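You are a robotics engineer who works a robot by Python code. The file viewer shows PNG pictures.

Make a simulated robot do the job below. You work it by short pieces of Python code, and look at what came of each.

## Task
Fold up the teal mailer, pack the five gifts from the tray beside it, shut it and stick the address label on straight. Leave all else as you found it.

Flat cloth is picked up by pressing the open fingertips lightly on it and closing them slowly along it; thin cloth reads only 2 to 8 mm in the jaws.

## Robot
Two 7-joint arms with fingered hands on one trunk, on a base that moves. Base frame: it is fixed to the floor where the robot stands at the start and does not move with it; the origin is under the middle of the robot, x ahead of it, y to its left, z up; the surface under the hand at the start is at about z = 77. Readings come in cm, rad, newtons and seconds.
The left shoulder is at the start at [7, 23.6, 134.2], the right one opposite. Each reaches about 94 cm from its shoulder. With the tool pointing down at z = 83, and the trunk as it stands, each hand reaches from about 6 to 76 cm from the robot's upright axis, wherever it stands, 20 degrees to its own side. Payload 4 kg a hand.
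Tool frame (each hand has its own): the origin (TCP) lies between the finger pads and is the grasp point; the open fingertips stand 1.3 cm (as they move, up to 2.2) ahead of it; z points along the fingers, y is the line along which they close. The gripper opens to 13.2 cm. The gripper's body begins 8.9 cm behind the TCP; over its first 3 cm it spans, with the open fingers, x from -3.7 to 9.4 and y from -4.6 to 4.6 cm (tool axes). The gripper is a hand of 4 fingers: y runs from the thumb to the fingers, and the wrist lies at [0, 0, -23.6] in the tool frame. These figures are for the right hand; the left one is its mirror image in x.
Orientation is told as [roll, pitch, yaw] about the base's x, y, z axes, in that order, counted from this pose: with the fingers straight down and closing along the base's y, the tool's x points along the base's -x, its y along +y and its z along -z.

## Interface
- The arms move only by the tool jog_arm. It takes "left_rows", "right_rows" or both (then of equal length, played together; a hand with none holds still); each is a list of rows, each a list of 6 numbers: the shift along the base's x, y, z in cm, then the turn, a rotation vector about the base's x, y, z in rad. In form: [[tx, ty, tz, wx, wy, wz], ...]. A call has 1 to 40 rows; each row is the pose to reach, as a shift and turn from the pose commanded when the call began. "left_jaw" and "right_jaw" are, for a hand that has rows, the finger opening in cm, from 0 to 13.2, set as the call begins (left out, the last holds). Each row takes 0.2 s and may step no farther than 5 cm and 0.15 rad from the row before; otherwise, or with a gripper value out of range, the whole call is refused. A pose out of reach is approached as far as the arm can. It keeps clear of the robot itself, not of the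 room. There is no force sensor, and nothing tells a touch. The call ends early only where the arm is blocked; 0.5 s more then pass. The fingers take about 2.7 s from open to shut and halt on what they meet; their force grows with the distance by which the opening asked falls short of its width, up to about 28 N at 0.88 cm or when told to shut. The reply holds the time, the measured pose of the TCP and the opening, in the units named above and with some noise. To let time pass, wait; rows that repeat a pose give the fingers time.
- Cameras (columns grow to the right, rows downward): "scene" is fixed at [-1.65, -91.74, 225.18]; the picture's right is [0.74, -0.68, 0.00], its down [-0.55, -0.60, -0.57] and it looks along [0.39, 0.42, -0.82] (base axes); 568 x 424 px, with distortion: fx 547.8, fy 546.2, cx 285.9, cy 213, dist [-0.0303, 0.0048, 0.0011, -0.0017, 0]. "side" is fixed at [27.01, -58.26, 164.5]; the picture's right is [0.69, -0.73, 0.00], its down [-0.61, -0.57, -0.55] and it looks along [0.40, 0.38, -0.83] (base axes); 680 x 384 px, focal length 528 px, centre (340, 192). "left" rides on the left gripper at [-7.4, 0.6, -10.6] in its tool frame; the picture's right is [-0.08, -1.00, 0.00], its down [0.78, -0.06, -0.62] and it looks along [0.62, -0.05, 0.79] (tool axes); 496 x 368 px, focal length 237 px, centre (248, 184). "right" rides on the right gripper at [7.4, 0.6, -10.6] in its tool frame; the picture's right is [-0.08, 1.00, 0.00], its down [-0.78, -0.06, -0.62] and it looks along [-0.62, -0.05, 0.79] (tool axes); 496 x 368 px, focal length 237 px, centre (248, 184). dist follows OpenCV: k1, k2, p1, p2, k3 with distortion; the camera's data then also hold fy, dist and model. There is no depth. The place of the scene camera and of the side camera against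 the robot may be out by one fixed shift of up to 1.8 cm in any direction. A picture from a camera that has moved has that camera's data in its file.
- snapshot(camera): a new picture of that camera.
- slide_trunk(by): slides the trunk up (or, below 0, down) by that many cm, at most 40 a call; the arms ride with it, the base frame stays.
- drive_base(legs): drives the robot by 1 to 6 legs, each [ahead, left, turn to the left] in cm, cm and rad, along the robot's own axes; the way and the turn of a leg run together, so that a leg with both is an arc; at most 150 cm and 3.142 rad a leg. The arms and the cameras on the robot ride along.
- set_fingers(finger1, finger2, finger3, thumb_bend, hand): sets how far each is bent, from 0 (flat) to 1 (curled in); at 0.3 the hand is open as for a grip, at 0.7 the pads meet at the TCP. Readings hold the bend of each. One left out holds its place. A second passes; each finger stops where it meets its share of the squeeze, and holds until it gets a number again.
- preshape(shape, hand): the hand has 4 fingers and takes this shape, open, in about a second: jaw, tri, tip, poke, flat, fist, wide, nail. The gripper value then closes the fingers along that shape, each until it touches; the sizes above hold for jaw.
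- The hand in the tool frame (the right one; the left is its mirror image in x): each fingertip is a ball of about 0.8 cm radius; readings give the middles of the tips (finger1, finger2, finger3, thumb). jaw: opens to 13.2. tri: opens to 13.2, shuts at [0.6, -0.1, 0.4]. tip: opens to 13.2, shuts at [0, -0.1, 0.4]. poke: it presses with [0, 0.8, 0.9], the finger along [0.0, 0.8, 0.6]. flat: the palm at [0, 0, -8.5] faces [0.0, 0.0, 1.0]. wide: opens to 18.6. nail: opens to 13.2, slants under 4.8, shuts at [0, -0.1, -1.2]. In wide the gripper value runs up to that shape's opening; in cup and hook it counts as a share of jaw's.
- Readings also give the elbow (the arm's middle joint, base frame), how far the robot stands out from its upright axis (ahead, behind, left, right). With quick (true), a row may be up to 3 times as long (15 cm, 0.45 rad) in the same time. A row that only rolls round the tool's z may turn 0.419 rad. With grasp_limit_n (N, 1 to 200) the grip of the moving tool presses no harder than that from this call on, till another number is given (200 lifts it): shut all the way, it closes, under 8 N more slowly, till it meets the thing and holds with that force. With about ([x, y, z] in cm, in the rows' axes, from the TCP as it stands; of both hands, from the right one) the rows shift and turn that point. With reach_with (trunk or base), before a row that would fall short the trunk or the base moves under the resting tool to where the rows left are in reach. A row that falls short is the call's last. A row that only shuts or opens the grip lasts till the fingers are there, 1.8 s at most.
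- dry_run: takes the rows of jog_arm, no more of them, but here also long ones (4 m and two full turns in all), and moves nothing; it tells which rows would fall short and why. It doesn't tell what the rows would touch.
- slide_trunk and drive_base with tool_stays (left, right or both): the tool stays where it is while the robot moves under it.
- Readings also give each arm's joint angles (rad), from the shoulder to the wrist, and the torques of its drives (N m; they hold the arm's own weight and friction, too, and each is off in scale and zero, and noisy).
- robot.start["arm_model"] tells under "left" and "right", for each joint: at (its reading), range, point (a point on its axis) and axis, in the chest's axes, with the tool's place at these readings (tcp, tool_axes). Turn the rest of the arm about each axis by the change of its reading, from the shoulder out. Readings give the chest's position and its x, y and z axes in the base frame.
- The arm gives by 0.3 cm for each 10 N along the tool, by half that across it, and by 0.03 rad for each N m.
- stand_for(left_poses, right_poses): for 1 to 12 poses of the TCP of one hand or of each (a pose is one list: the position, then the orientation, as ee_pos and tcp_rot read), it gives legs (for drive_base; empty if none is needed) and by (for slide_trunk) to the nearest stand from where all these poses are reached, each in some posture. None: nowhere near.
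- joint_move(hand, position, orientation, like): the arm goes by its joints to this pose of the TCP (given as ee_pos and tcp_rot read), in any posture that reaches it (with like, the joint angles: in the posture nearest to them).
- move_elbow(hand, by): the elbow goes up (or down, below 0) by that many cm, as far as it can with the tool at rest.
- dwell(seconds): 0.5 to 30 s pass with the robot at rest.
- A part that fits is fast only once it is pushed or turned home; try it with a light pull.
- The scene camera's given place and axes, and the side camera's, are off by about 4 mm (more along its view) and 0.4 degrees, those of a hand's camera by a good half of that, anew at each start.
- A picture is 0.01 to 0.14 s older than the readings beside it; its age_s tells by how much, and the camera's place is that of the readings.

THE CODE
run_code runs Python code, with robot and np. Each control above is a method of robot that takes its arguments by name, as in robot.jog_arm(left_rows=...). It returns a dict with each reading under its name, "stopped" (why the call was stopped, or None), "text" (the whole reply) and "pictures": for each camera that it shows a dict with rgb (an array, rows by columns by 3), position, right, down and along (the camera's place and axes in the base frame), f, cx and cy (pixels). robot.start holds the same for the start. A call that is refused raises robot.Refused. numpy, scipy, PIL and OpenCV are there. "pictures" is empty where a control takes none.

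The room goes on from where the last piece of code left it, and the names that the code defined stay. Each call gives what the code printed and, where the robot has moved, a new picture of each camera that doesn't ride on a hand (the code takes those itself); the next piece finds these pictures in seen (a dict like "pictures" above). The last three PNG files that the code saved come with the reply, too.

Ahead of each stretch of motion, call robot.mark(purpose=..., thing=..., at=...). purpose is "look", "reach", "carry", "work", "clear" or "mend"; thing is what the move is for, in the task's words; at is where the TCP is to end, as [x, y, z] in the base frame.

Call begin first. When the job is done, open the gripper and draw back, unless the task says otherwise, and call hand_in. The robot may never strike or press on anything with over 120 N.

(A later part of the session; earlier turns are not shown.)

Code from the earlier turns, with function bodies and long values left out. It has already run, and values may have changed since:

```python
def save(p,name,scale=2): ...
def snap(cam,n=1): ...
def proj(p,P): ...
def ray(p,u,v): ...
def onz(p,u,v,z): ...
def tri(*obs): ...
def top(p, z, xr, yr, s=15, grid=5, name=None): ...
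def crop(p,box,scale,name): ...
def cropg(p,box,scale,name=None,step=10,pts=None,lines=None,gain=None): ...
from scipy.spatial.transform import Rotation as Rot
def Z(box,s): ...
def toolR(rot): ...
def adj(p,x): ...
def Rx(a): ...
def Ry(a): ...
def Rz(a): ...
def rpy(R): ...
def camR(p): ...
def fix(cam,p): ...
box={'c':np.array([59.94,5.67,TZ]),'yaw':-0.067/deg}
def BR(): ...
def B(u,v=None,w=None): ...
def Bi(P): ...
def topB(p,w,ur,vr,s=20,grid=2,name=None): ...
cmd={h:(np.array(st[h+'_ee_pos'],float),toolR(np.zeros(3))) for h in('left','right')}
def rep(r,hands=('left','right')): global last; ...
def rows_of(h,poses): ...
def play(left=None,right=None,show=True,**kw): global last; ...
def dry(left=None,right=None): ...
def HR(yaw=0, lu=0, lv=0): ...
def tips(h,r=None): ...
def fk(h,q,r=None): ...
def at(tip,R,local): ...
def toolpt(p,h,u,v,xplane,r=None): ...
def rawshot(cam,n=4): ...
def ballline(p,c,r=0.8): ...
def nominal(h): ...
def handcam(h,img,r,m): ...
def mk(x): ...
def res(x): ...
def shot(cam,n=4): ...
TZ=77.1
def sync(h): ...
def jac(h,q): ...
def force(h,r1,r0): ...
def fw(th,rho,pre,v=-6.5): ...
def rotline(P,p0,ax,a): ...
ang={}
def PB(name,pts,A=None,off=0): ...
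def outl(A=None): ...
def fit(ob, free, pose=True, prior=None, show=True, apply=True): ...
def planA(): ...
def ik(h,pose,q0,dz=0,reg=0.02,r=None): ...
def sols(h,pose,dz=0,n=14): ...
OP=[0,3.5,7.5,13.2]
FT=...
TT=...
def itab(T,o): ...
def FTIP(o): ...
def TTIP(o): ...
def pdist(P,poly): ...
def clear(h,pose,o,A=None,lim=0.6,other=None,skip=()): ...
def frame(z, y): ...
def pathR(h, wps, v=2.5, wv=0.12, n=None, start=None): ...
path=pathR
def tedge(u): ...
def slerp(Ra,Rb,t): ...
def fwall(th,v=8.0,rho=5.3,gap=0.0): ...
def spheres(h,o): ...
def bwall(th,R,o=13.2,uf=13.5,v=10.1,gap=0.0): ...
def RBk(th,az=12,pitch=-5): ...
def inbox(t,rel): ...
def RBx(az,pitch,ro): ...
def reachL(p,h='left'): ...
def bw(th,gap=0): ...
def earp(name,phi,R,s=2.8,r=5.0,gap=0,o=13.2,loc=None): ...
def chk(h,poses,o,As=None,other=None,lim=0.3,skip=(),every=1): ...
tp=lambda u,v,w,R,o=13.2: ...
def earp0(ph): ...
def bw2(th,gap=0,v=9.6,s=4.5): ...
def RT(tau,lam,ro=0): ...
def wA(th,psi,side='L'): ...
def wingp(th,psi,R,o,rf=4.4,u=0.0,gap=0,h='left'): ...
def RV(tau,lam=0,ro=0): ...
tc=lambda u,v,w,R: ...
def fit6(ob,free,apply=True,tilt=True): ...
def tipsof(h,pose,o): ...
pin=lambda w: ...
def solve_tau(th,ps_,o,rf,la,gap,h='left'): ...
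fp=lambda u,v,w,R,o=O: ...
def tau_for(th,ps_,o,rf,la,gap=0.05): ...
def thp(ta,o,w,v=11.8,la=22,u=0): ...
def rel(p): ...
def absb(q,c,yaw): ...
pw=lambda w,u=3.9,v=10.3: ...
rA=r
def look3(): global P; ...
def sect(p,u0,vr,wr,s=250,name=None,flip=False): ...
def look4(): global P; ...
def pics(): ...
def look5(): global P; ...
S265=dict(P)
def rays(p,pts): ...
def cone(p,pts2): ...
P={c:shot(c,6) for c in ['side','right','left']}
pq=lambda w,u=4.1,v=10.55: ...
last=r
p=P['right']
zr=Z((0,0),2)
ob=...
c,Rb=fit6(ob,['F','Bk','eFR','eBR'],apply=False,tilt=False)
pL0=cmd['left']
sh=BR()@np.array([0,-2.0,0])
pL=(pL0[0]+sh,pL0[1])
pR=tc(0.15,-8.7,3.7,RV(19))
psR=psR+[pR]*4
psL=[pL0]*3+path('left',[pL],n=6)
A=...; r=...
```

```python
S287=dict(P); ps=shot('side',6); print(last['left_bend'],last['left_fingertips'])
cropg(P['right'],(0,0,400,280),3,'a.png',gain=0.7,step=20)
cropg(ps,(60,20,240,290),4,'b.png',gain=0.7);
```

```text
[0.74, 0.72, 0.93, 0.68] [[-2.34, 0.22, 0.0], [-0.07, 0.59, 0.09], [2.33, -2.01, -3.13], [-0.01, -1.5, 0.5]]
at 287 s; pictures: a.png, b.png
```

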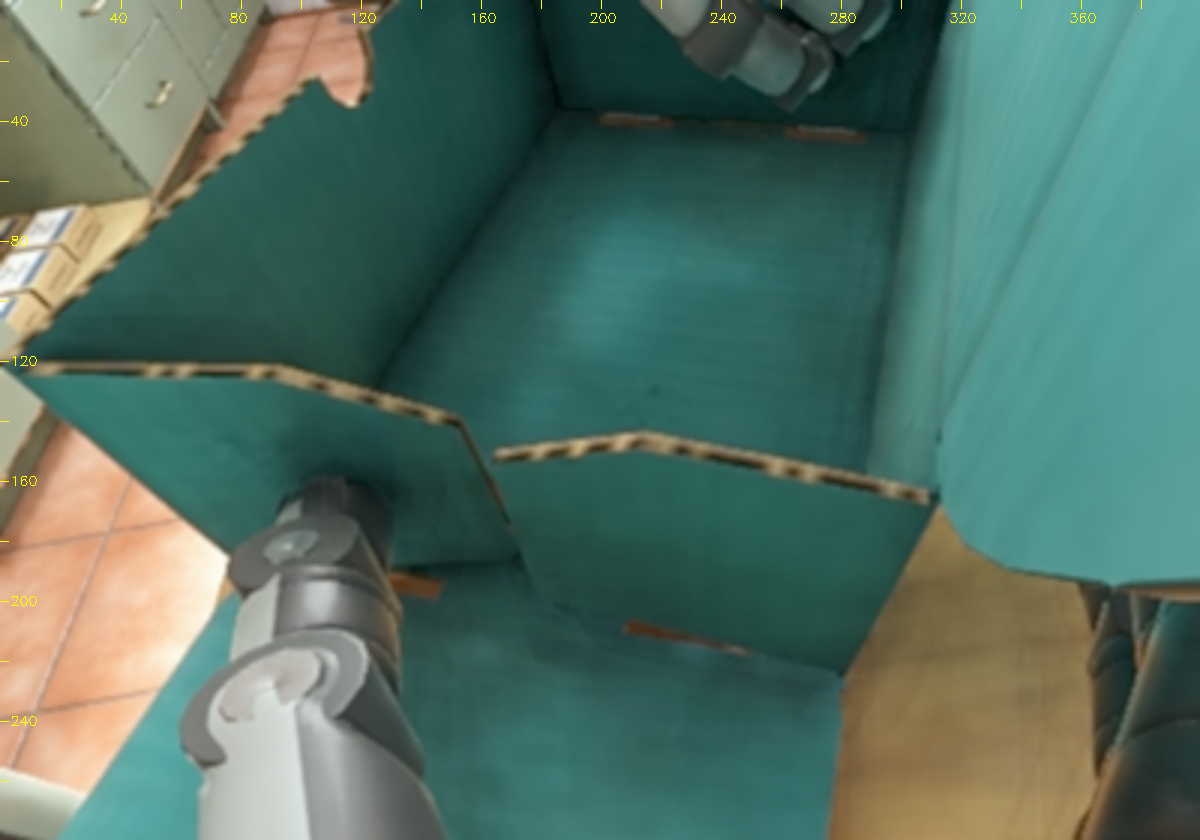

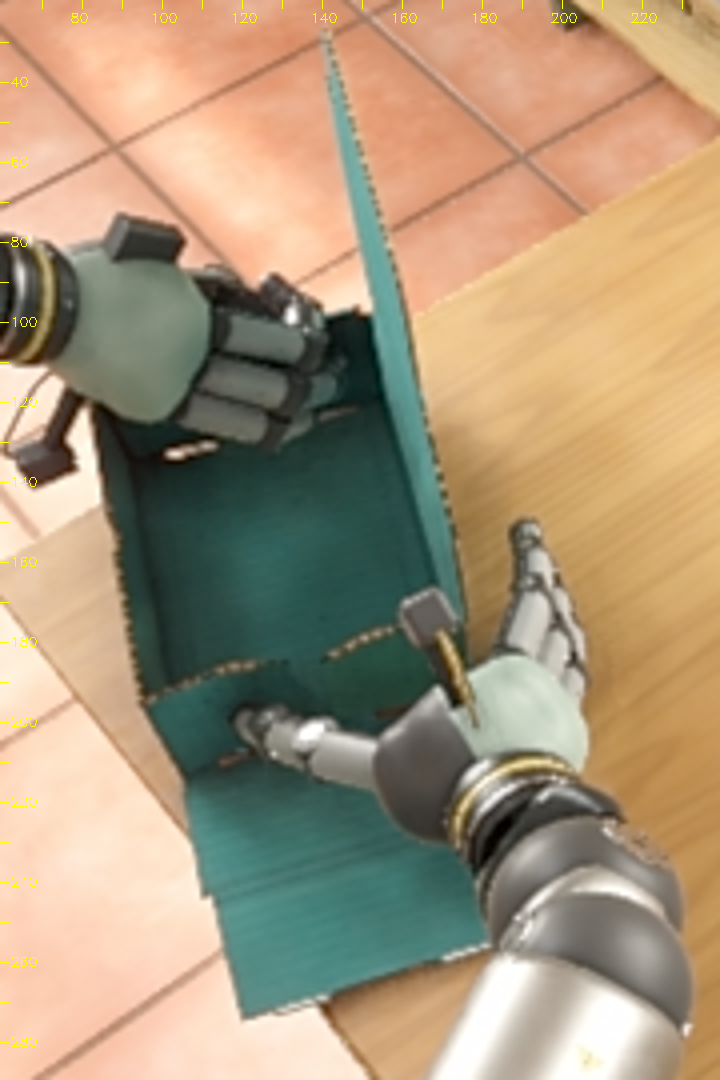

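```python
p=P['right']; zr=Z((0,0),3); zs=Z((60,20),4)
ob=[(p,zr(936,497),'Bk',[(13.45,-10.5)]),(p,zr(842,672),'Bk',[(7.1,-10.55)]),(p,zr(458,420),'eFR',[(-11.65,-16.95)]),(p,zr(496,457),'eBR',[(11.65,-16.95)]),
(p,zr(275,371),'eFR',[(-13.05,-14.5)]),(p,zr(645,439),'eBR',[(13.05,-14.5)]),(p,zr(317,80),'F',[(-13.5,-1.1)]),(p,zr(367,25),'F',[(-13.5,1.1)]),(p,zr(160,207),'F',[(-13.5,-1.1),(-13.5,-10)]),
(p,zr(382,380),'floor',[(-6.82,10.2),(-6.82,-10)]),(p,zr(868,460),'floor',[(6.82,10.2),(6.82,-10)]),(p,zr(636,122),'slotLb',[(-3.7,10.17)]),(p,zr(826,135),'slotLa',[(3.7,10.17)]),
(ps,zs(243,1018),'iR',[(-6.3,-24.25)]),(ps,zs(203,895),'oR',[(-7.03,-17.35)]),(ps,zs(145,702),'F',[(-13.5,-10.5)]),(ps,zs(188,780),'floor',[(-7,-10.7)])]
b0=dict(box); box['yaw']=-26; box['c']=np.array([44.3,15.5,TZ])
c,Rb=fit6(ob,['F','Bk','eFR','eBR'],apply=True,tilt=False)
print(np.round(Bi(tips('right')),2)); print(np.round(Bi(tips('left')),2),[round(float(tedge(u)),2) for u in(-7,0,7)])
```

```text
c [45.11 16.24 77.11] yaw -25.38 roll,pitch [0. 0.] {'F': 91.2, 'Bk': 80.0, 'eFR': 104.4, 'eBR': 89.6} res [ 0.8 -4.3 -1.7 -0.6 -1.8 -0.3 -1.4  0.2  0.2  0.  -0.1 -2.   1.2  2.9 -0.1  6.7  8.2  0.   4.2  0.   0.   0.   1.1  2.7  2.   0.5  0.5  2.9  0.7  3.  -1.5  2.8 -0.4  2.9]
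[[ 11.78  -6.23   5.58]
 [ 11.97  -7.04   3.41]
 [ 12.02  -7.72   1.22]
 [ -2.56 -10.8    3.52]]
[[ 3.07  9.46  2.97]
 [ 4.79  9.52  4.49]
 [ 3.56 11.78  8.53]
 [ 4.53 11.63  4.29]] [9.76, 12.52, 15.28]
at 287 s; pictures: none, as the robot has not moved
```

```python
piv=B([4.65,10.6,0]); y0=box['yaw']; c0=box['c'].copy()
def setyaw(y): box['yaw']=y; box['c']=piv-Rz(y)@np.array([4.65,10.6,0])
Rr=cmd['right'][1]; TH=np.array([0,-9.45,-0.35])
th=lambda u,v,R=Rr,w=3.6: at(B([u,v,w]),R,TH)
w1=[th(-4.6,-13.0),th(-8.4,-13.0),th(-9.6,-11.0),th(-9.5,-9.0)]
w2=[]
for y in (-21,-16,-12,-9.3):
    setyaw(y); k=(y+25.4)/16.1; w2.append(th(-8.85+0.25*k,-8.9,slerp(Rr,RV(19),k) if y>-13 else Rr))
setyaw(y0)
ps=path('right',w1+w2,v=1.3,wv=0.06)
for q in w1: print(np.round(Bi(q[0]),1),{k:v for k,v in clear('right',q,13.2,lim=0.2).items() if not k.startswith('stub')})
print(len(ps)); r=dry(None,ps)
setyaw(-9.3); print(np.round(Bi(w2[-1][0]),2)); setyaw(y0)
```

```text
[  4.5 -10.5   3.5] {}
[  0.7 -10.5   3.5] {'f1mid/Bk': -0.7, 'f1dist/Bk': -0.81, 'f1tip/Bk': -0.67, 'f2mid/Bk': -0.44, 'f2dist/Bk': -0.6, 'f2tip/Bk': -0.59, 'f3dist/Bk': -0.05, 'f3tip/Bk': -0.04, 'f1mid/lid': -0.26, 'f1dist/lid': -0.51, 'f1mid/eBR': -0.83, 'f1dist/eBR': 0.04, 'f2mid/eBR': -0.44, 'f2dist/eBR': -0.51, 'f3dist/eBR': -0.05, 'f1mid/dR': -0.37, 'f1dist/dR': -0.34}
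[-0.5 -8.5  3.5] {'f3tip/floor': 0.14, 'thdist/F': -0.31, 'thtip/F': 0.1, 'f2mid/Bk': -0.06, 'f2dist/Bk': -0.17, 'f2tip/Bk': -0.03, 'f3mid/Bk': -0.61, 'f3dist/Bk': -0.72, 'f3tip/Bk': -0.58, 'thdist/eFR': -0.31, 'f1mid/eBR': -0.48, 'f2mid/eBR': -0.91, 'f3mid/eBR': -0.97}
[-0.4 -6.5  3.5] {'f3tip/floor': 0.14, 'thmid/F': -0.78, 'thdist/F': -0.88, 'thtip/F': 0.0, 'f2mid/Bk': -0.16, 'f2dist/Bk': -0.27, 'f2tip/Bk': -0.13, 'f3mid/Bk': -0.71, 'f3dist/Bk': -0.82, 'f3tip/Bk': -0.68, 'thmid/eFR': -0.89, 'thdist/eFR': -0.12, 'f1prox/eBR': -0.11, 'f2prox/eBR': -1.01, 'f2mid/eBR': -0.18, 'f3prox/eBR': -0.27, 'f3mid/eBR': -0.91}
15
every row is in reach
right fingertips at the last pose, as now bent (base frame): [[54.5, 5.6, 82.5], [54.4, 4.8, 80.4], [54.2, 4.2, 78.2], [39.6, 7.1, 80.4]]
[ 0.85 -8.57  3.49]
at 287 s; pictures: scene, side
```

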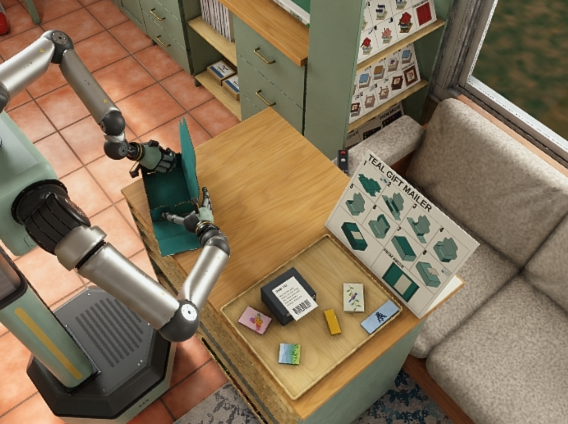

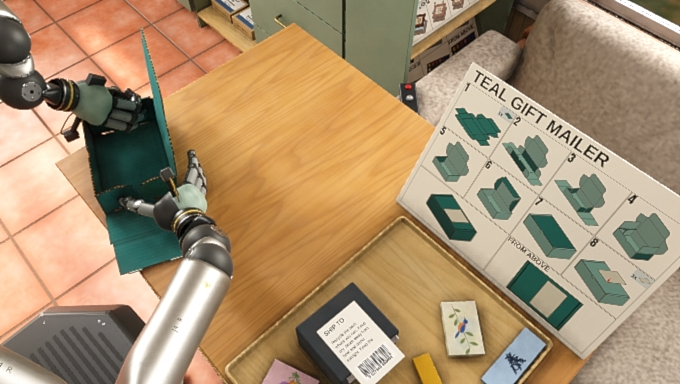

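```python
print(type(FT),list(FT.keys()) if isinstance(FT,dict) else None)
FT[17.6]=[(2.6,-8.9),(6.75,-5.7),(8.7,-2.75),(9.55,-0.95)]; TT[17.6]=[(-3.2,-9.0),(-6.7,-5.3),(-8.8,-2.9),(-9.84,-1.15)]
print(np.round(itab(FT,16),2).tolist())
ang.update(Bk=81,F=92,eFR=92,lid=0,dR=0)
w1=[tc(3.8,-11.0,3.6,RV(19,-8)),tc(0.9,-11.2,3.6,RV(19,-3)),tc(0.55,-8.6,3.6,RV(19,-2))]
print(np.degrees(Rot.from_matrix(w1[0][1]@Rr.T).as_rotvec()))
for q in w1: print(np.round(Bi(q[0]),1),{k:v for k,v in clear('right',q,17.6,lim=0.3).items() if not k.startswith('stub')})
w2=[]
for y in (-21,-15,-9.3):
    setyaw(y); w2.append(tc(1.1,-8.4,3.6,RV(19,-1)))
setyaw(y0)
ps=path('right',w1+w2,v=1.2,wv=0.06); print(len(ps)); r=dry(None,ps)
```

```text
<class 'numpy.ndarray'> None
Traceback (most recent call last):
  File "code172", line 3, in <module>
    FT[17.6]=[(2.6,-8.9),(6.75,-5.7),(8.7,-2.75),(9.55,-0.95)]; TT[17.6]=[(-3.2,-9.0),(-6.7,-5.3),(-8.8,-2.9),(-9.84,-1.15)]
    ~~^^^^^^
IndexError: only integers, slices (`:`), ellipsis (`...`), numpy.newaxis (`None`) and integer or boolean arrays are valid indices
at 287 s; pictures: none, as the robot has not moved
```

```python
print(OP)
if len(OP)==4:
    OP=np.r_[OP,17.6]; FT=np.concatenate([FT,[[(2.6,-8.9),(6.75,-5.7),(8.7,-2.75),(9.55,-0.95)]]]); TT=np.concatenate([TT,[[(-3.2,-9.0),(-6.7,-5.3),(-8.8,-2.9),(-9.84,-1.15)]]])
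ang.update(Bk=81,F=92,eFR=92,lid=0,dR=0)
def RVy(t,dy): return Rz(dy)@RV(t)
w1=[tc(3.8,-11.0,3.6,RVy(19,8)),tc(0.9,-11.2,3.6,RVy(19,3)),tc(0.55,-8.6,3.6,RVy(19,2))]
print(np.degrees(Rot.from_matrix(w1[0][1]@Rr.T).as_rotvec()))
for q in w1: print(np.round(Bi(q[0]),1),{k:v for k,v in clear('right',q,17.6,lim=0.3).items() if not k.startswith('stub')})
w2=[]
for y in (-21,-15,-9.3):
    setyaw(y); w2.append(tc(1.1,-8.4,3.6,RVy(19,1)))
setyaw(y0)
ps=path('right',w1+w2,v=1.2,wv=0.06); print(len(ps)); r=dry(None,ps)
```

```text
[0, 3.5, 7.5, 13.2]
[-0.    -0.    -5.382]
[  3.8 -11.    3.6] {}
[  0.9 -11.2   3.6] {}
[ 0.6 -8.6  3.6] {'f1mid/Bk': 0.01, 'f1mid/eBR': 0.09, 'f1mid/dR': -0.59}
14
every row is in reach
right fingertips at the last pose, as now bent (base frame): [[54.8, 5.9, 82.6], [54.7, 5.1, 80.5], [54.5, 4.4, 78.3], [39.8, 7.1, 80.5]]
at 287 s; pictures: scene, side
```

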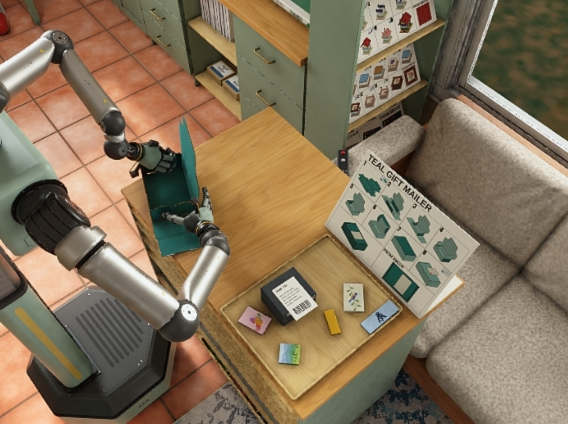

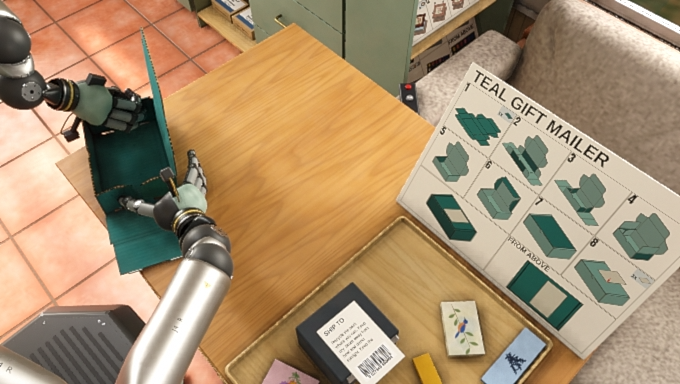

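```python
w1=[tc(3.8,-11.0,3.5,RVy(17,8)),tc(1.0,-11.2,3.35,RVy(15,3)),tc(0.7,-9.0,3.3,RVy(15,2))]
print({k:v for k,v in clear('right',w1[-1],17.6,lim=0.3).items() if not k.startswith('stub')})
w2=[]
for y in (-21,-15,-9.3):
    setyaw(y); w2.append(tc(1.25,-8.8,3.3,RVy(15,1)))
setyaw(y0)
ps=path('right',w1+w2,v=1.2,wv=0.06); r=dry(None,ps)
if 'every row' in r['text']:
    robot.mark(purpose='mend',thing='teal mailer, turned back square',at=list(map(float,ps[-1][0])))
    r=robot.set_fingers(finger1=0.70,hand='left'); last=r; print(r['left_fingertips'])
    r=play(None,ps,right_jaw=17.8); rep(r,['left']); setyaw(-9.3)
    print(np.round(Bi(tips('left')),2)); print(np.round(Bi(tips('right')),2))
    look5()
    A=dict(ang,sL=60,iL=120,F=92,Bk=82,oL=90,lid=0)
    cropg(P['right'],(0,0,496,280),2,'a.png',gain=0.6,step=20,lines=outl(A));
```

```text
{'f1mid/dR': 0.2}
every row is in reach
right fingertips at the last pose, as now bent (base frame): [[54.9, 5.3, 82.4], [54.8, 4.7, 80.2], [54.6, 4.2, 78.0], [39.9, 6.7, 80.3]]
[[-2.3, 0.79, 0.38], [0.05, 0.71, 0.14], [2.37, -1.91, -3.01], [-0.02, -1.5, 0.4]]
right pos [47.26  5.09 80.34] err [-0.1  -0.13 -0.06] roterr [0.001 0.005 0.002] w 17.68 box [ 6.72 -9.15  3.24]
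   q [0.435, 0.925, -0.965, 1.611, -0.572, 0.595, 2.065] tau [12.86, 7.46, 8.93, 3.59, 1.08, 0.37, 0.01]
['clock: 291.7', "right joints allow a turn about the tool's z of: [1.396, -5.76]"]
left pos [53.6  23.34 81.58] err [ 0.04  0.05 -0.07] roterr [-0.005  0.006  0.002] w 1.74 box [ 4.63 10.06  4.48]
   q [1.513, 0.483, -2.135, 2.065, -0.777, -1.072, 1.145] tau [18.33, 0.98, 7.76, 0.62, 0.42, -0.61, 0.1]
['clock: 291.7', "right joints allow a turn about the tool's z of: [1.396, -5.76]"]
[[ 3.11  9.35  2.57]
 [ 4.51  9.46  4.38]
 [ 3.96 12.01  8.4 ]
 [ 4.8  11.64  4.23]]
[[ 10.87  -9.06   5.64]
 [ 10.93  -9.71   3.49]
 [ 10.91 -10.2    1.29]
 [ -8.65 -10.41   3.63]]
at 292 s; pictures: scene, side, b.png, c.png, a.png
```

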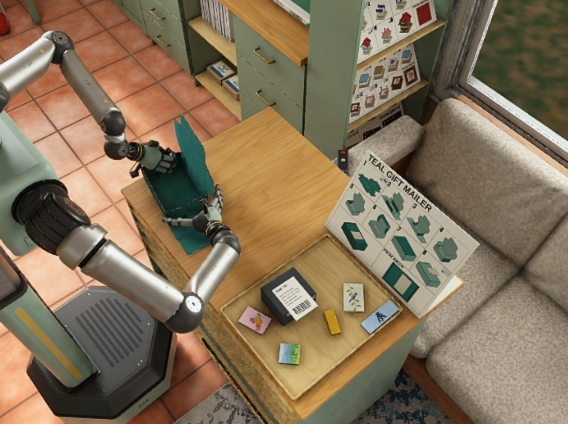

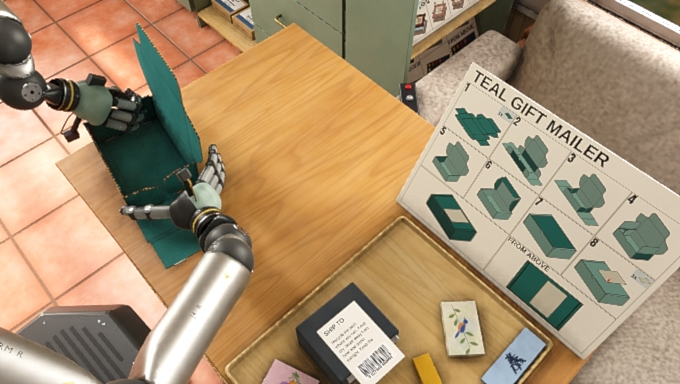

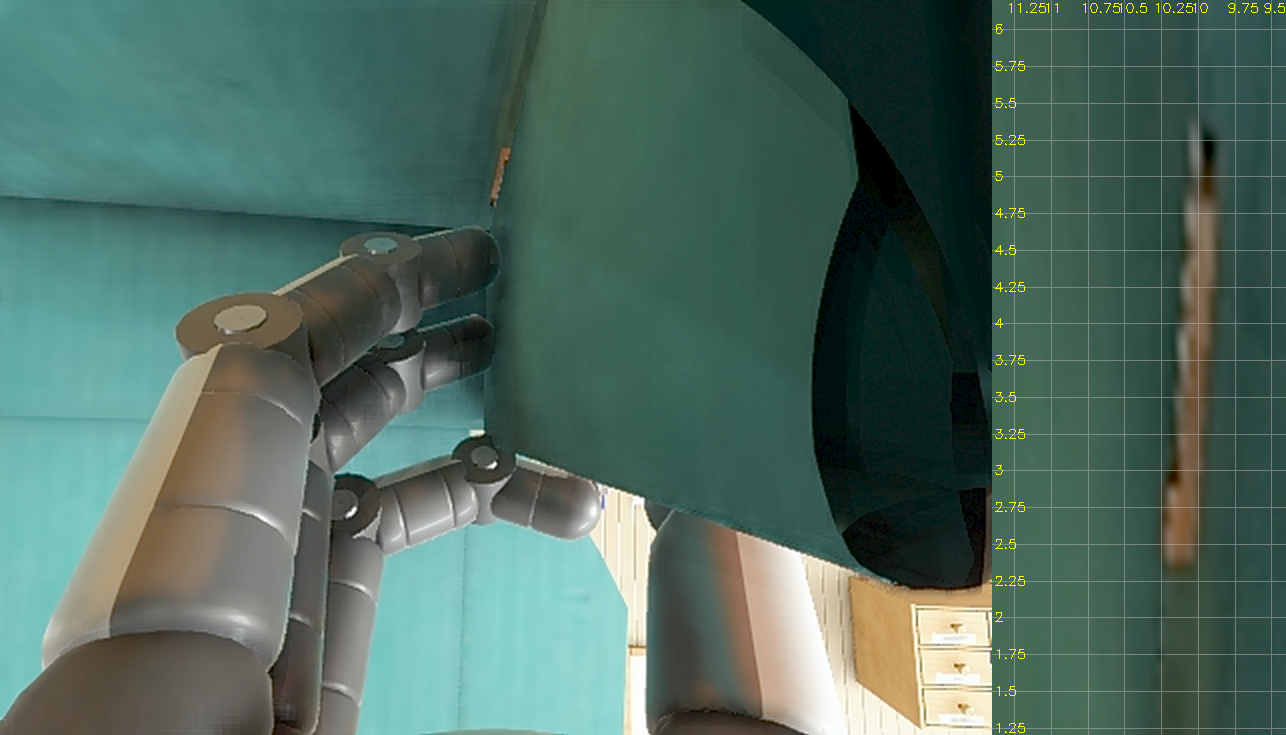

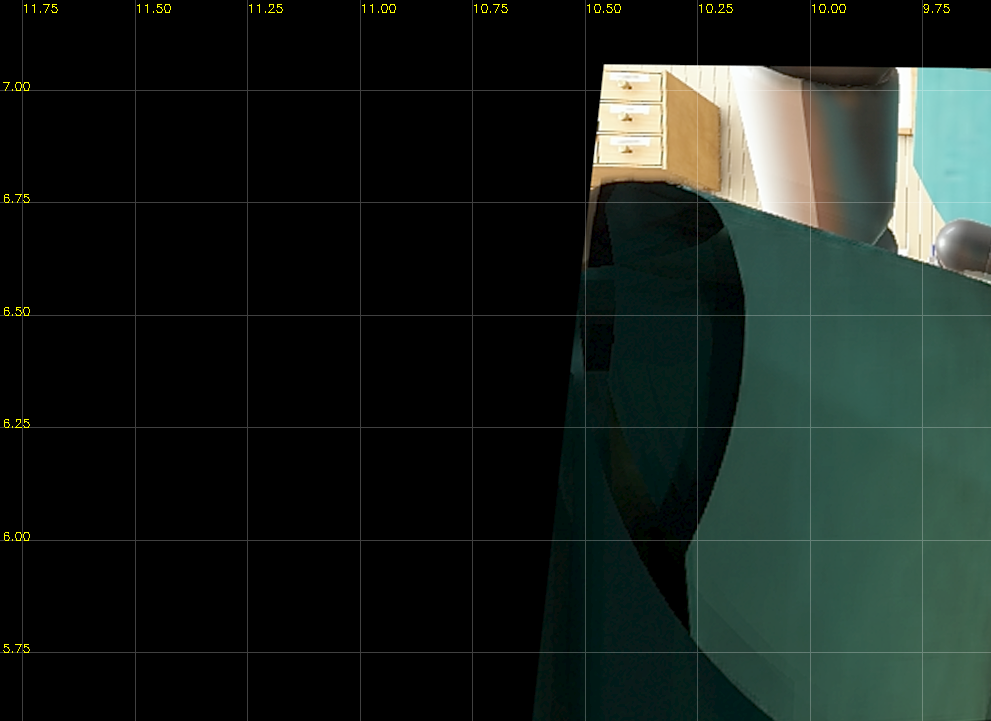

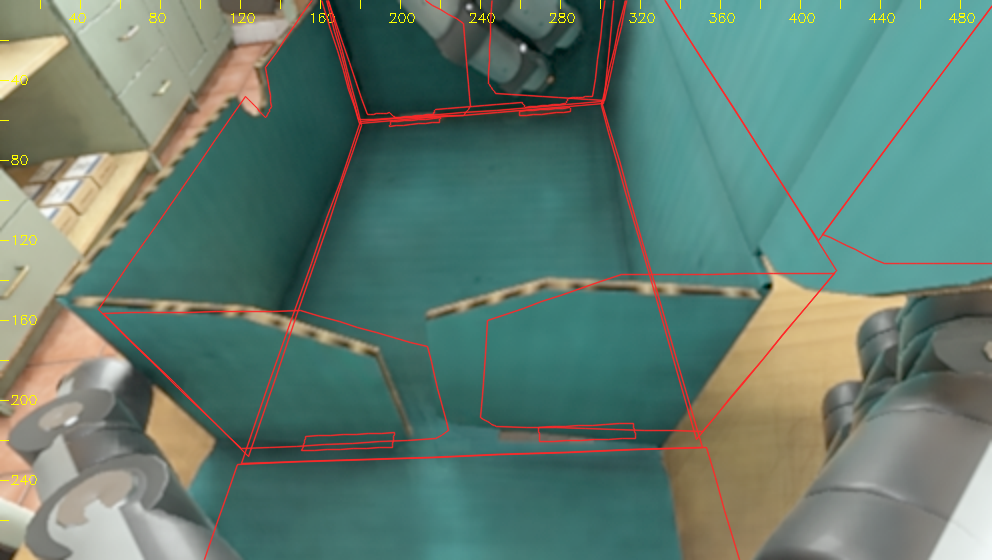

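```python
setyaw(-12.6)
pR=tc(0.25,-9.1,3.35,RV(15))
r=play(None,path('right',[tc(0.7,-9.2,3.35,RV(15)),pR],v=0.6),show=False)
r=play(None,[pR]*9,right_jaw=13.0,grasp_limit_n=26); rep(r,['left'])
print(np.round(Bi(tips('left')),2)); print(np.round(Bi(tips('right')),2)); print('F',force('left',r,rA).round(1))
look5()
A=dict(ang,sL=60,iL=120,F=92,Bk=92,oL=90,lid=0)
cropg(P['right'],(0,0,496,280),2,'a.png',gain=0.6,step=20,lines=outl(A));
```

```text
right pos [45.06  5.46 80.52] err [-0.2  -0.09  0.07] roterr [-0.002  0.001  0.013] w 13.49 box [ 0.07 -9.24  3.42]
   q [0.311, 0.976, -0.916, 1.735, -0.468, 0.508, 2.101] tau [11.47, 7.19, 8.62, 3.73, 1.39, 0.05, 0.01]
['clock: 296.3', "right joints allow a turn about the tool's z of: [1.222, -5.411]"]
left pos [53.88 23.48 81.65] err [0.32 0.19 0.  ] roterr [-0.004  0.003  0.002] w 1.82 box [ 4.75 10.27  4.55]
   q [1.515, 0.485, -2.14, 2.061, -0.768, -1.072, 1.138] tau [17.59, -1.21, 8.4, 2.23, 1.09, 0.03, 0.16]
['clock: 296.3', "right joints allow a turn about the tool's z of: [1.222, -5.411]"]
[[ 3.44  9.46  2.63]
 [ 4.92  9.74  4.53]
 [ 4.11 12.16  8.47]
 [ 5.2  11.96  4.2 ]]
[[ 7.63 -8.18  5.55]
 [ 7.53 -8.62  3.3 ]
 [ 7.48 -9.27  1.08]
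 [-8.14 -9.32  3.38]]
F [1.1 6.4 0.8]
at 296 s; pictures: scene, side, b.png, c.png, a.png
```

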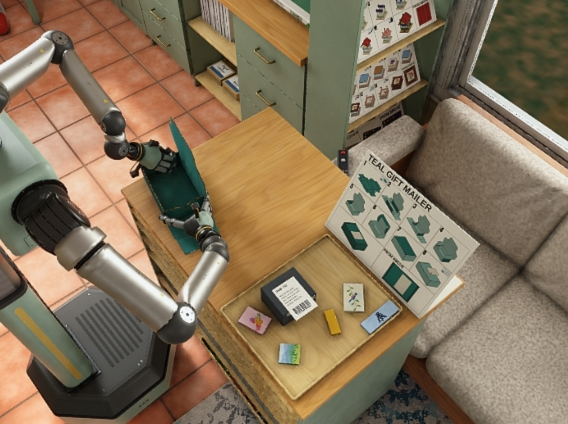

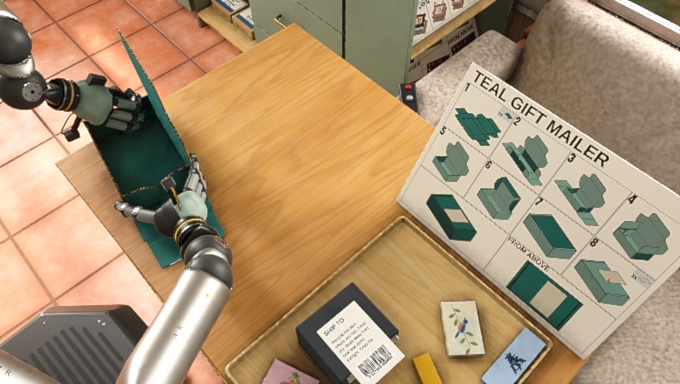

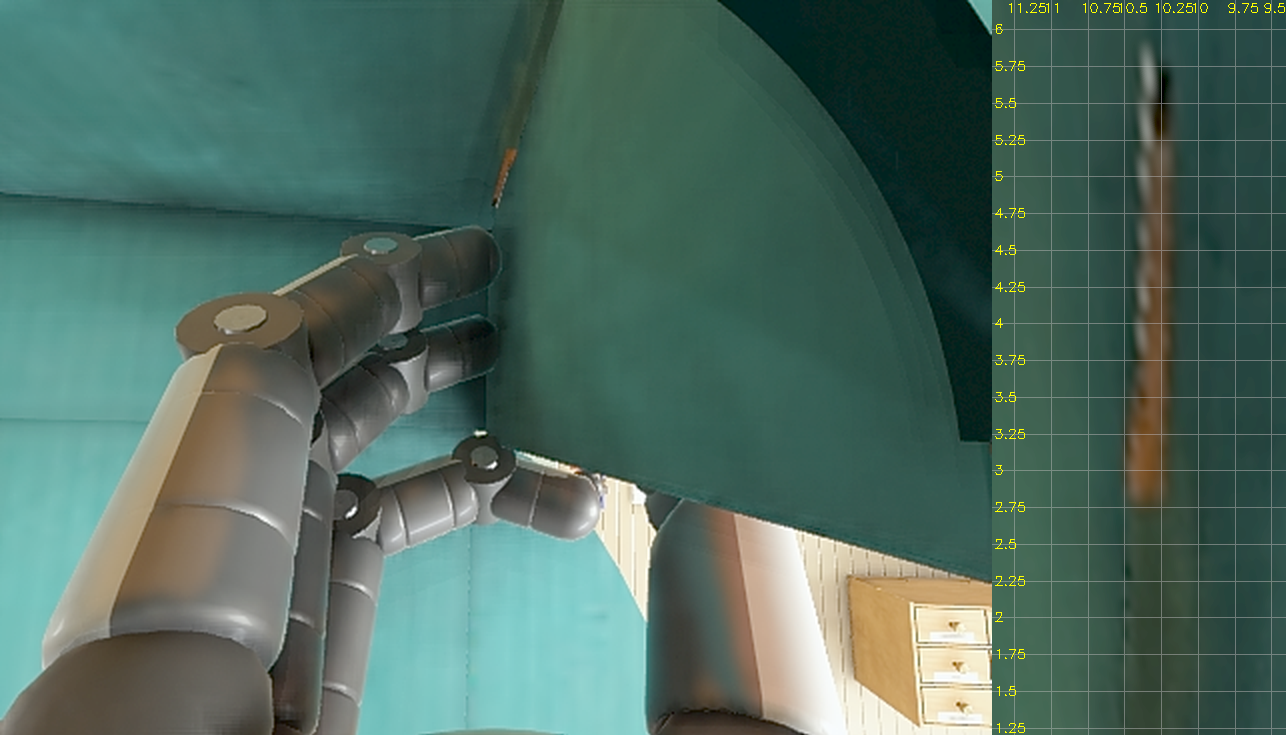

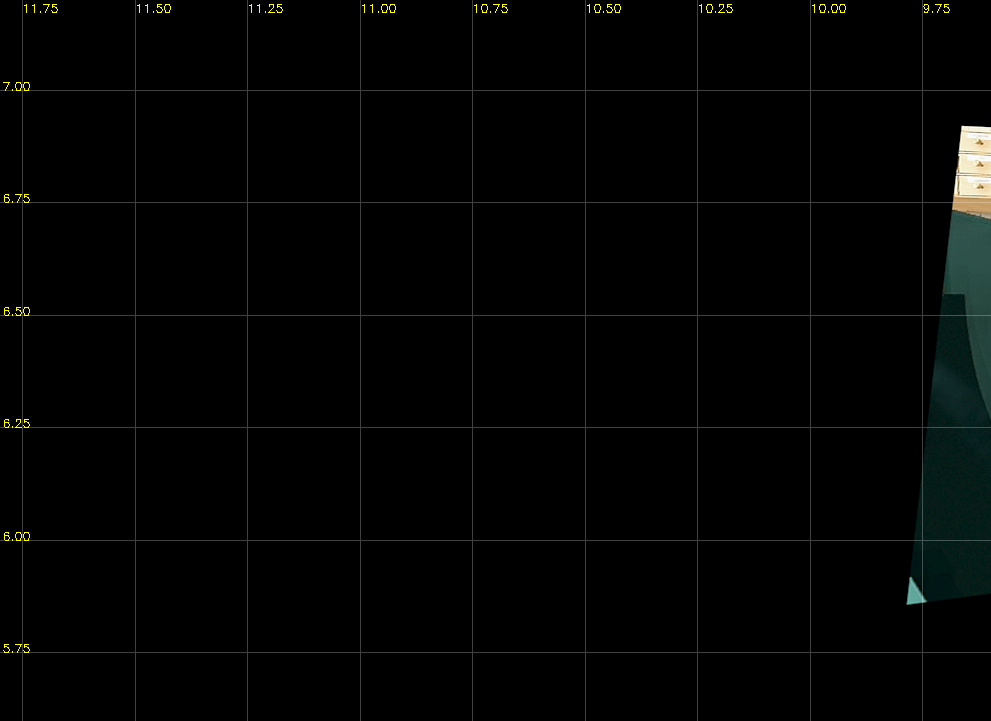

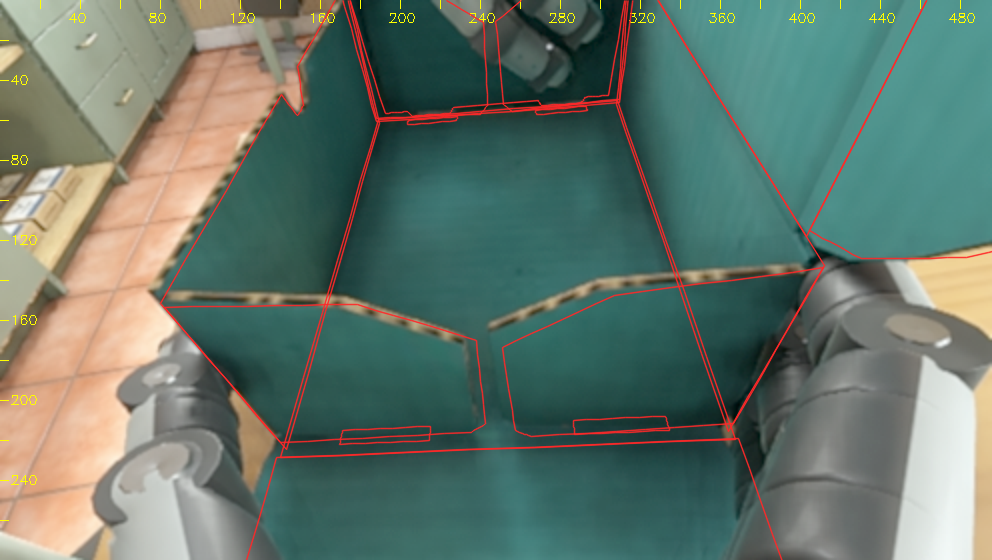

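```python
robot.mark(purpose='work',thing='left inner wall of the teal mailer',at=list(map(float,B([4.5,11.3,3.2]))))
Rq=RT(90,45); pq=lambda w,u=4.55,v=11.3:(B([u,v,w]),Rq)
r=play(path('left',[pq(4.5,v=10.75)],n=3),show=False)
r=robot.set_fingers(thumb_bend=0.62,hand='left'); last=r
r=play(path('left',[pq(4.4)],n=3)); rep(r,['right'])
print(r['left_bend'],r['left_fingertips']); print(np.round(Bi(tips('left')),2)); print(np.round(Bi(tips('right')),2)); print('F',force('left',r,rA).round(1))
look5(); sect(P['left'],-6.4,(9.8,12.4),(5.6,7.4),380,'c.png');
```

```text
left pos [53.78 24.21 81.58] err [-0.13 -0.31  0.08] roterr [-0.008  0.003 -0.006] w 2.77 box [ 4.49 10.97  4.48]
   q [1.529, 0.606, -2.204, 2.094, -0.438, -1.014, 0.799] tau [17.39, 5.32, 5.1, -2.15, -1.45, -1.15, 0.05]
['clock: 299.7', "left joints allow a turn about the tool's z of: [4.189, -4.887]"]
right pos [45.21  5.65 80.5 ] err [-0.05  0.1   0.05] roterr [ 0.004 -0.001  0.01 ] w 13.35 box [ 0.18 -9.02  3.4 ]
   q [0.325, 0.974, -0.941, 1.733, -0.445, 0.51, 2.108] tau [10.03, 10.94, 8.42, 1.54, 0.88, -0.36, 0.04]
['clock: 299.7', "left joints allow a turn about the tool's z of: [4.189, -4.887]"]
[0.69, 0.7, 0.93, 0.61] [[-2.34, 0.93, 0.5], [0.03, 0.98, 0.41], [2.35, -2.04, -3.11], [0.0, -2.69, 0.49]]
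[[ 3.18 10.03  2.48]
 [ 4.8   9.98  4.22]
 [ 3.97 13.04  8.32]
 [ 4.86 13.65  4.11]]
[[ 7.94 -8.    5.57]
 [ 7.49 -8.4   3.22]
 [ 7.51 -9.04  1.03]
 [-8.03 -9.08  3.35]]
F [-0.8 -6.1  2.5]
at 300 s; pictures: scene, side, a.png, b.png, c.png
```

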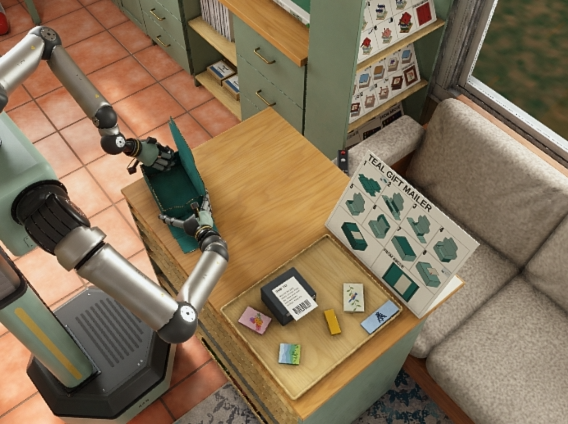

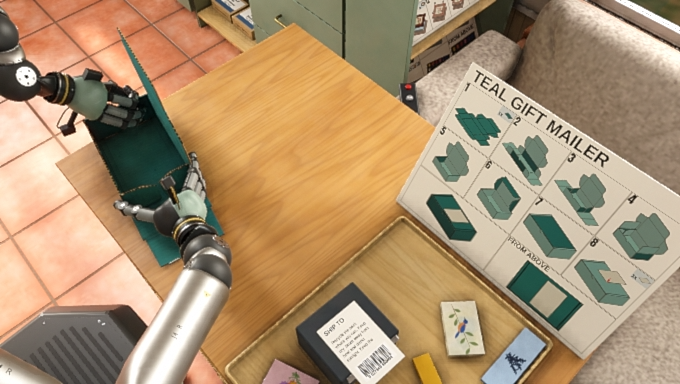

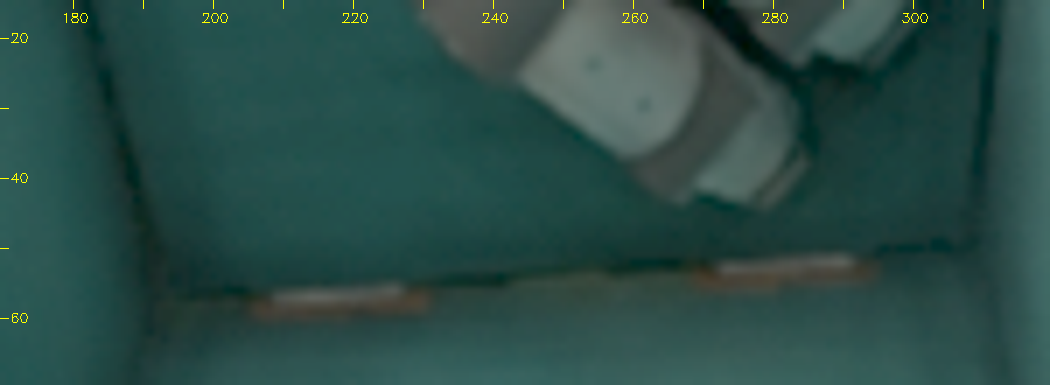

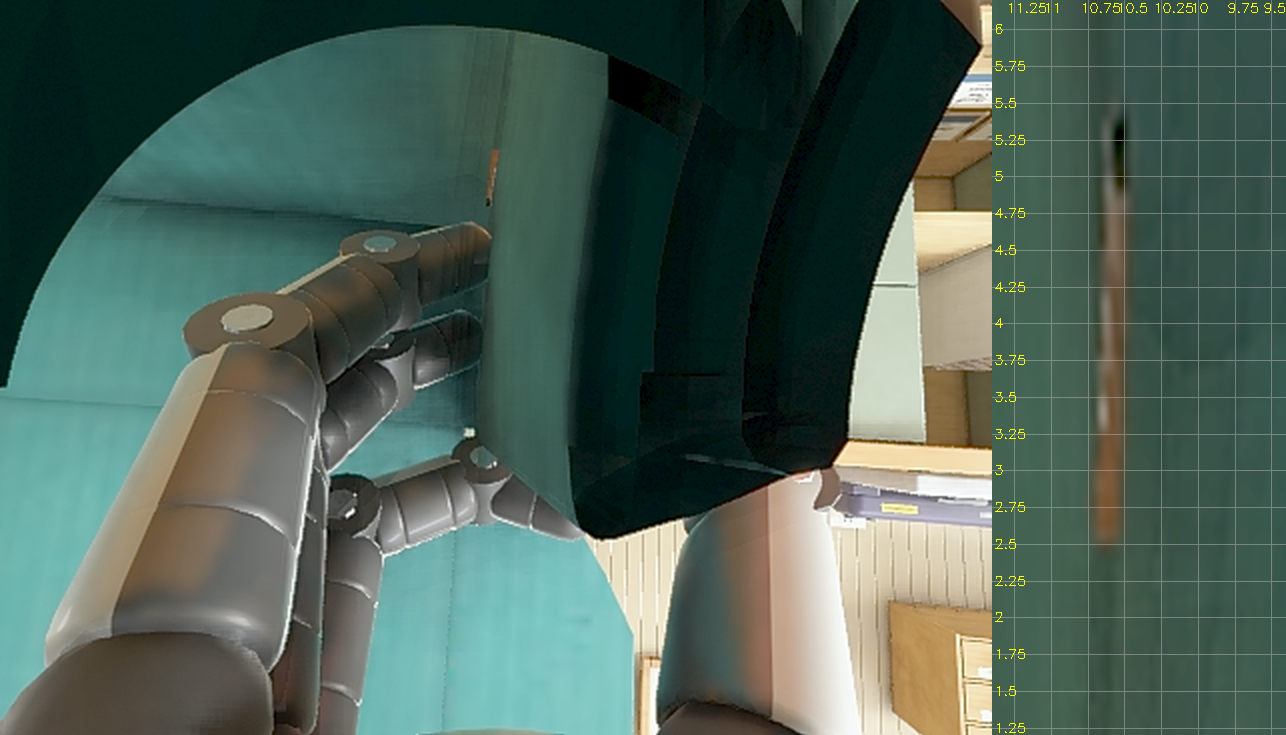

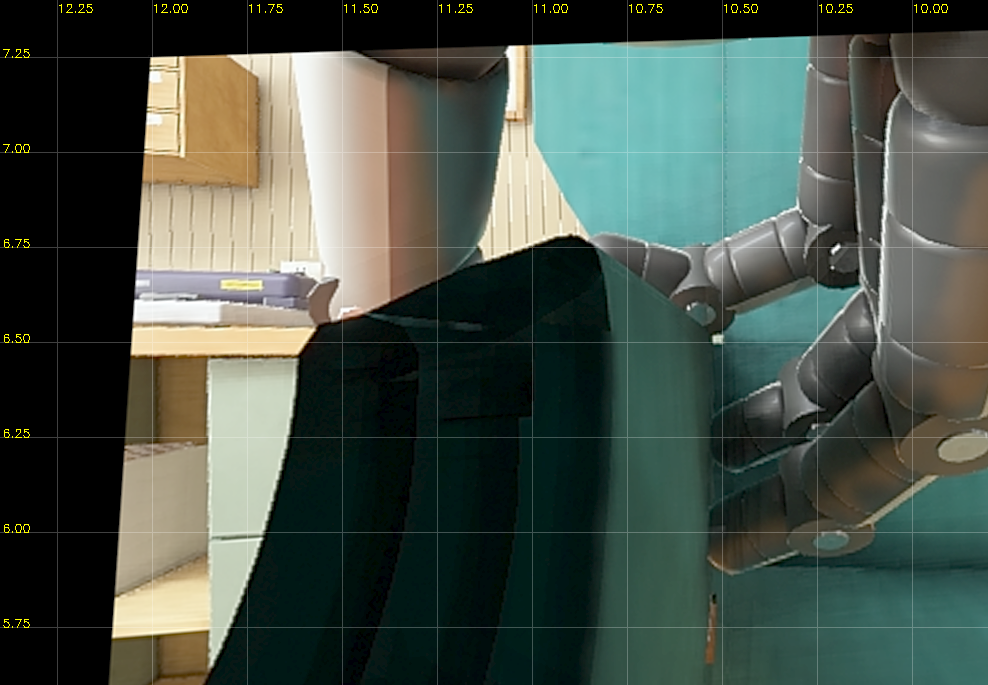

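```python
S300=dict(P)
r=play(path('left',[pq(2.8,u=4.3,v=11.5)],v=0.3)); rep(r,['right'])
print(r['left_bend'],r['left_fingertips']); print(np.round(Bi(tips('left')),2)); print(np.round(Bi(tips('right')),2)); print('F',force('left',r,rA).round(1))
look5(); sect(P['left'],-6.4,(9.8,12.4),(5.6,7.4),380,'c.png');
```

```text
left pos [54.01 24.11 81.42] err [ 0.3  -0.66  1.52] roterr [-0.014 -0.01  -0.007] w 2.61 box [ 4.74 10.92  4.32]
   q [1.464, 0.639, -2.161, 2.077, -0.368, -1.026, 0.688] tau [0.06, 9.29, -6.21, -3.94, -7.67, 0.89, 0.25]
['clock: 301.6', "left joints allow a turn about the tool's z of: [4.014, -4.887]"]
right pos [45.17  5.68 80.57] err [-0.09  0.13  0.12] roterr [ 0.006 -0.002  0.014] w 13.32 box [ 0.13 -9.    3.47]
   q [0.33, 0.965, -0.944, 1.721, -0.449, 0.513, 2.105] tau [9.65, 11.72, 8.22, 1.98, 0.58, -0.27, 0.05]
['clock: 301.6', "left joints allow a turn about the tool's z of: [4.014, -4.887]"]
[0.7, 0.71, 0.94, 0.61] [[-2.28, 0.69, 0.63], [0.08, 0.78, 0.29], [2.34, -2.02, -3.43], [0.0, -2.69, 0.49]]
[[ 3.59 10.21  2.26]
 [ 5.   10.13  4.18]
 [ 3.93 12.99  8.37]
 [ 5.11 13.6   3.95]]
[[ 7.86 -7.9   5.57]
 [ 7.45 -8.35  3.29]
 [ 7.47 -8.99  1.1 ]
 [-8.08 -9.09  3.42]]
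F [  7.6 -16.9  28.8]
at 302 s; pictures: scene, side, a.png, b.png, c.png
```

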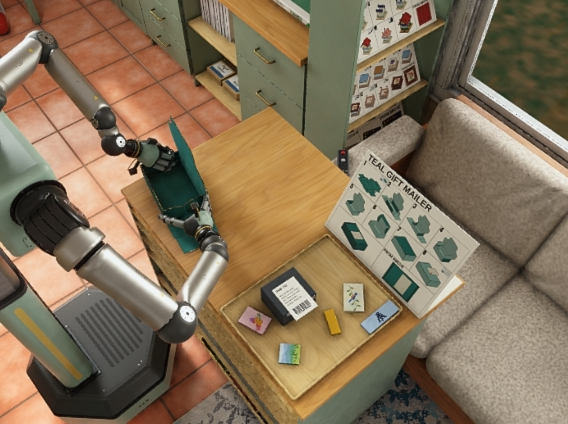

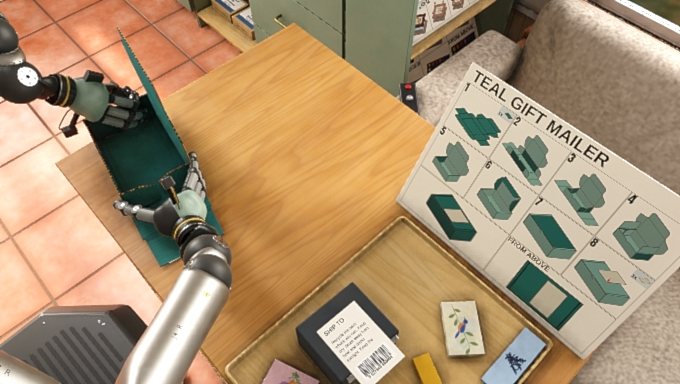

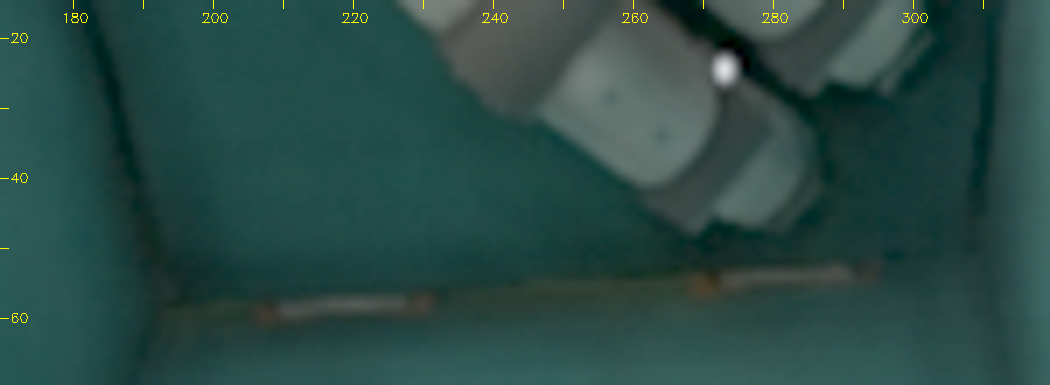

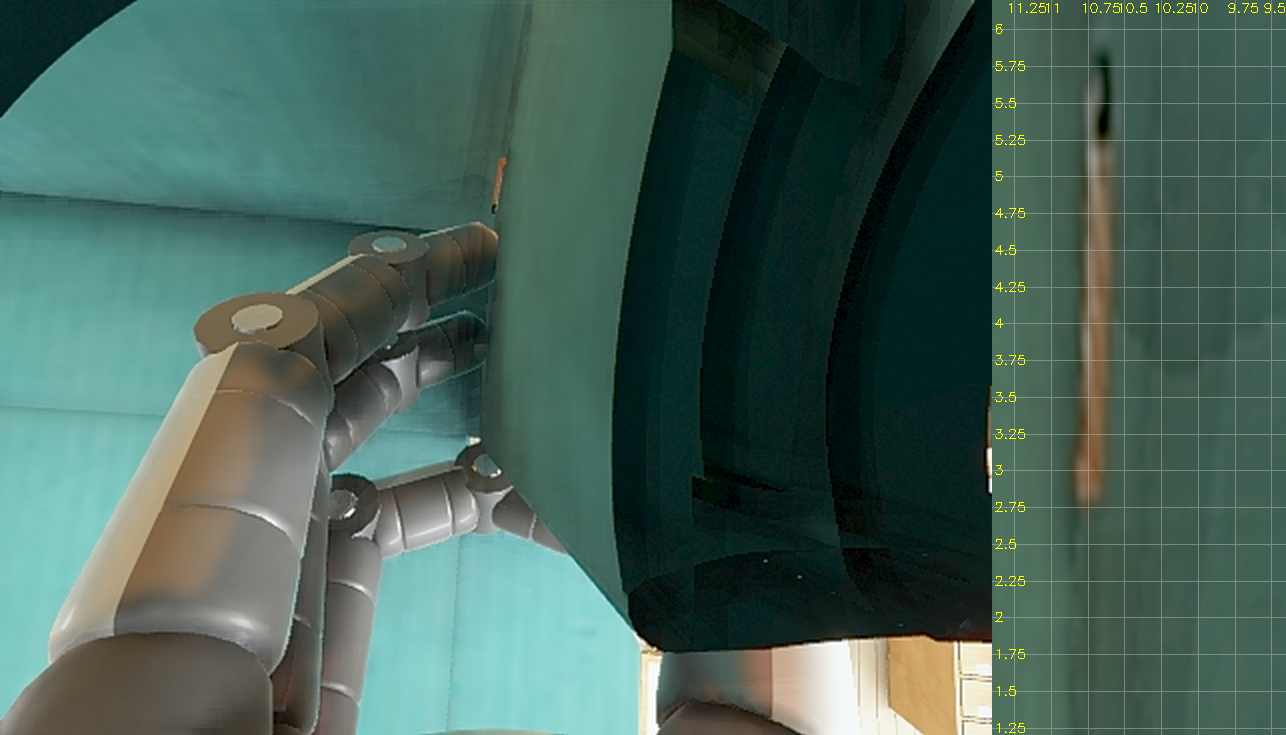

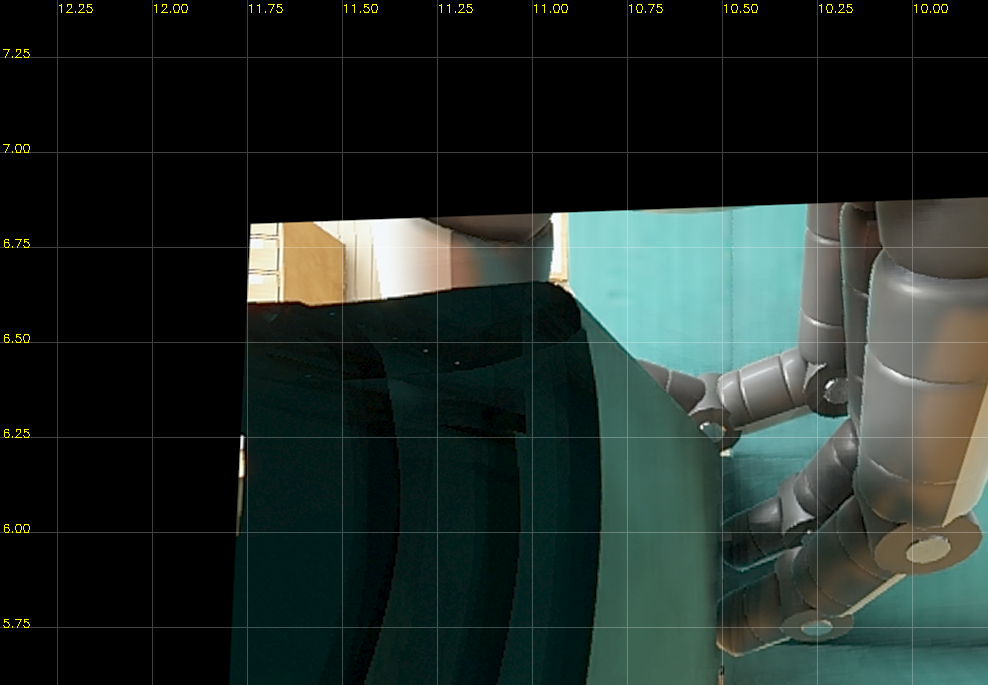

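```python
S302=dict(P)
def slope(p,pts2):
    d=rays(p,np.array(pts2)/2-0.25)*1.6; k=np.polyfit(d[:,1],d[:,2],1); print(np.round(d,2).tolist(),'slope',round(float(-np.degrees(np.arctan(k[0]))),1))
slope(S302['left'],[(690,651),(760,649),(830,642),(900,636)])
slope(S300['left'],[(630,535),(700,514),(760,487),(790,474)])
slope(S265['left'],[(730,595),(780,577),(830,556)])
cropg(S302['left'],(280,180,496,368),5,'a.png',gain=0.35,step=20);
```

```text
[[1.34, 0.63, 0.6], [1.28, 0.79, 0.55], [1.21, 0.92, 0.5], [1.13, 1.04, 0.45]] slope 20.3
[[1.49, 0.5, 0.31], [1.42, 0.69, 0.23], [1.36, 0.84, 0.13], [1.32, 0.9, 0.09]] slope 29.5
[[1.26, 0.88, 0.46], [1.2, 0.98, 0.39], [1.13, 1.08, 0.32]] slope 32.8
at 302 s; pictures: a.png
```

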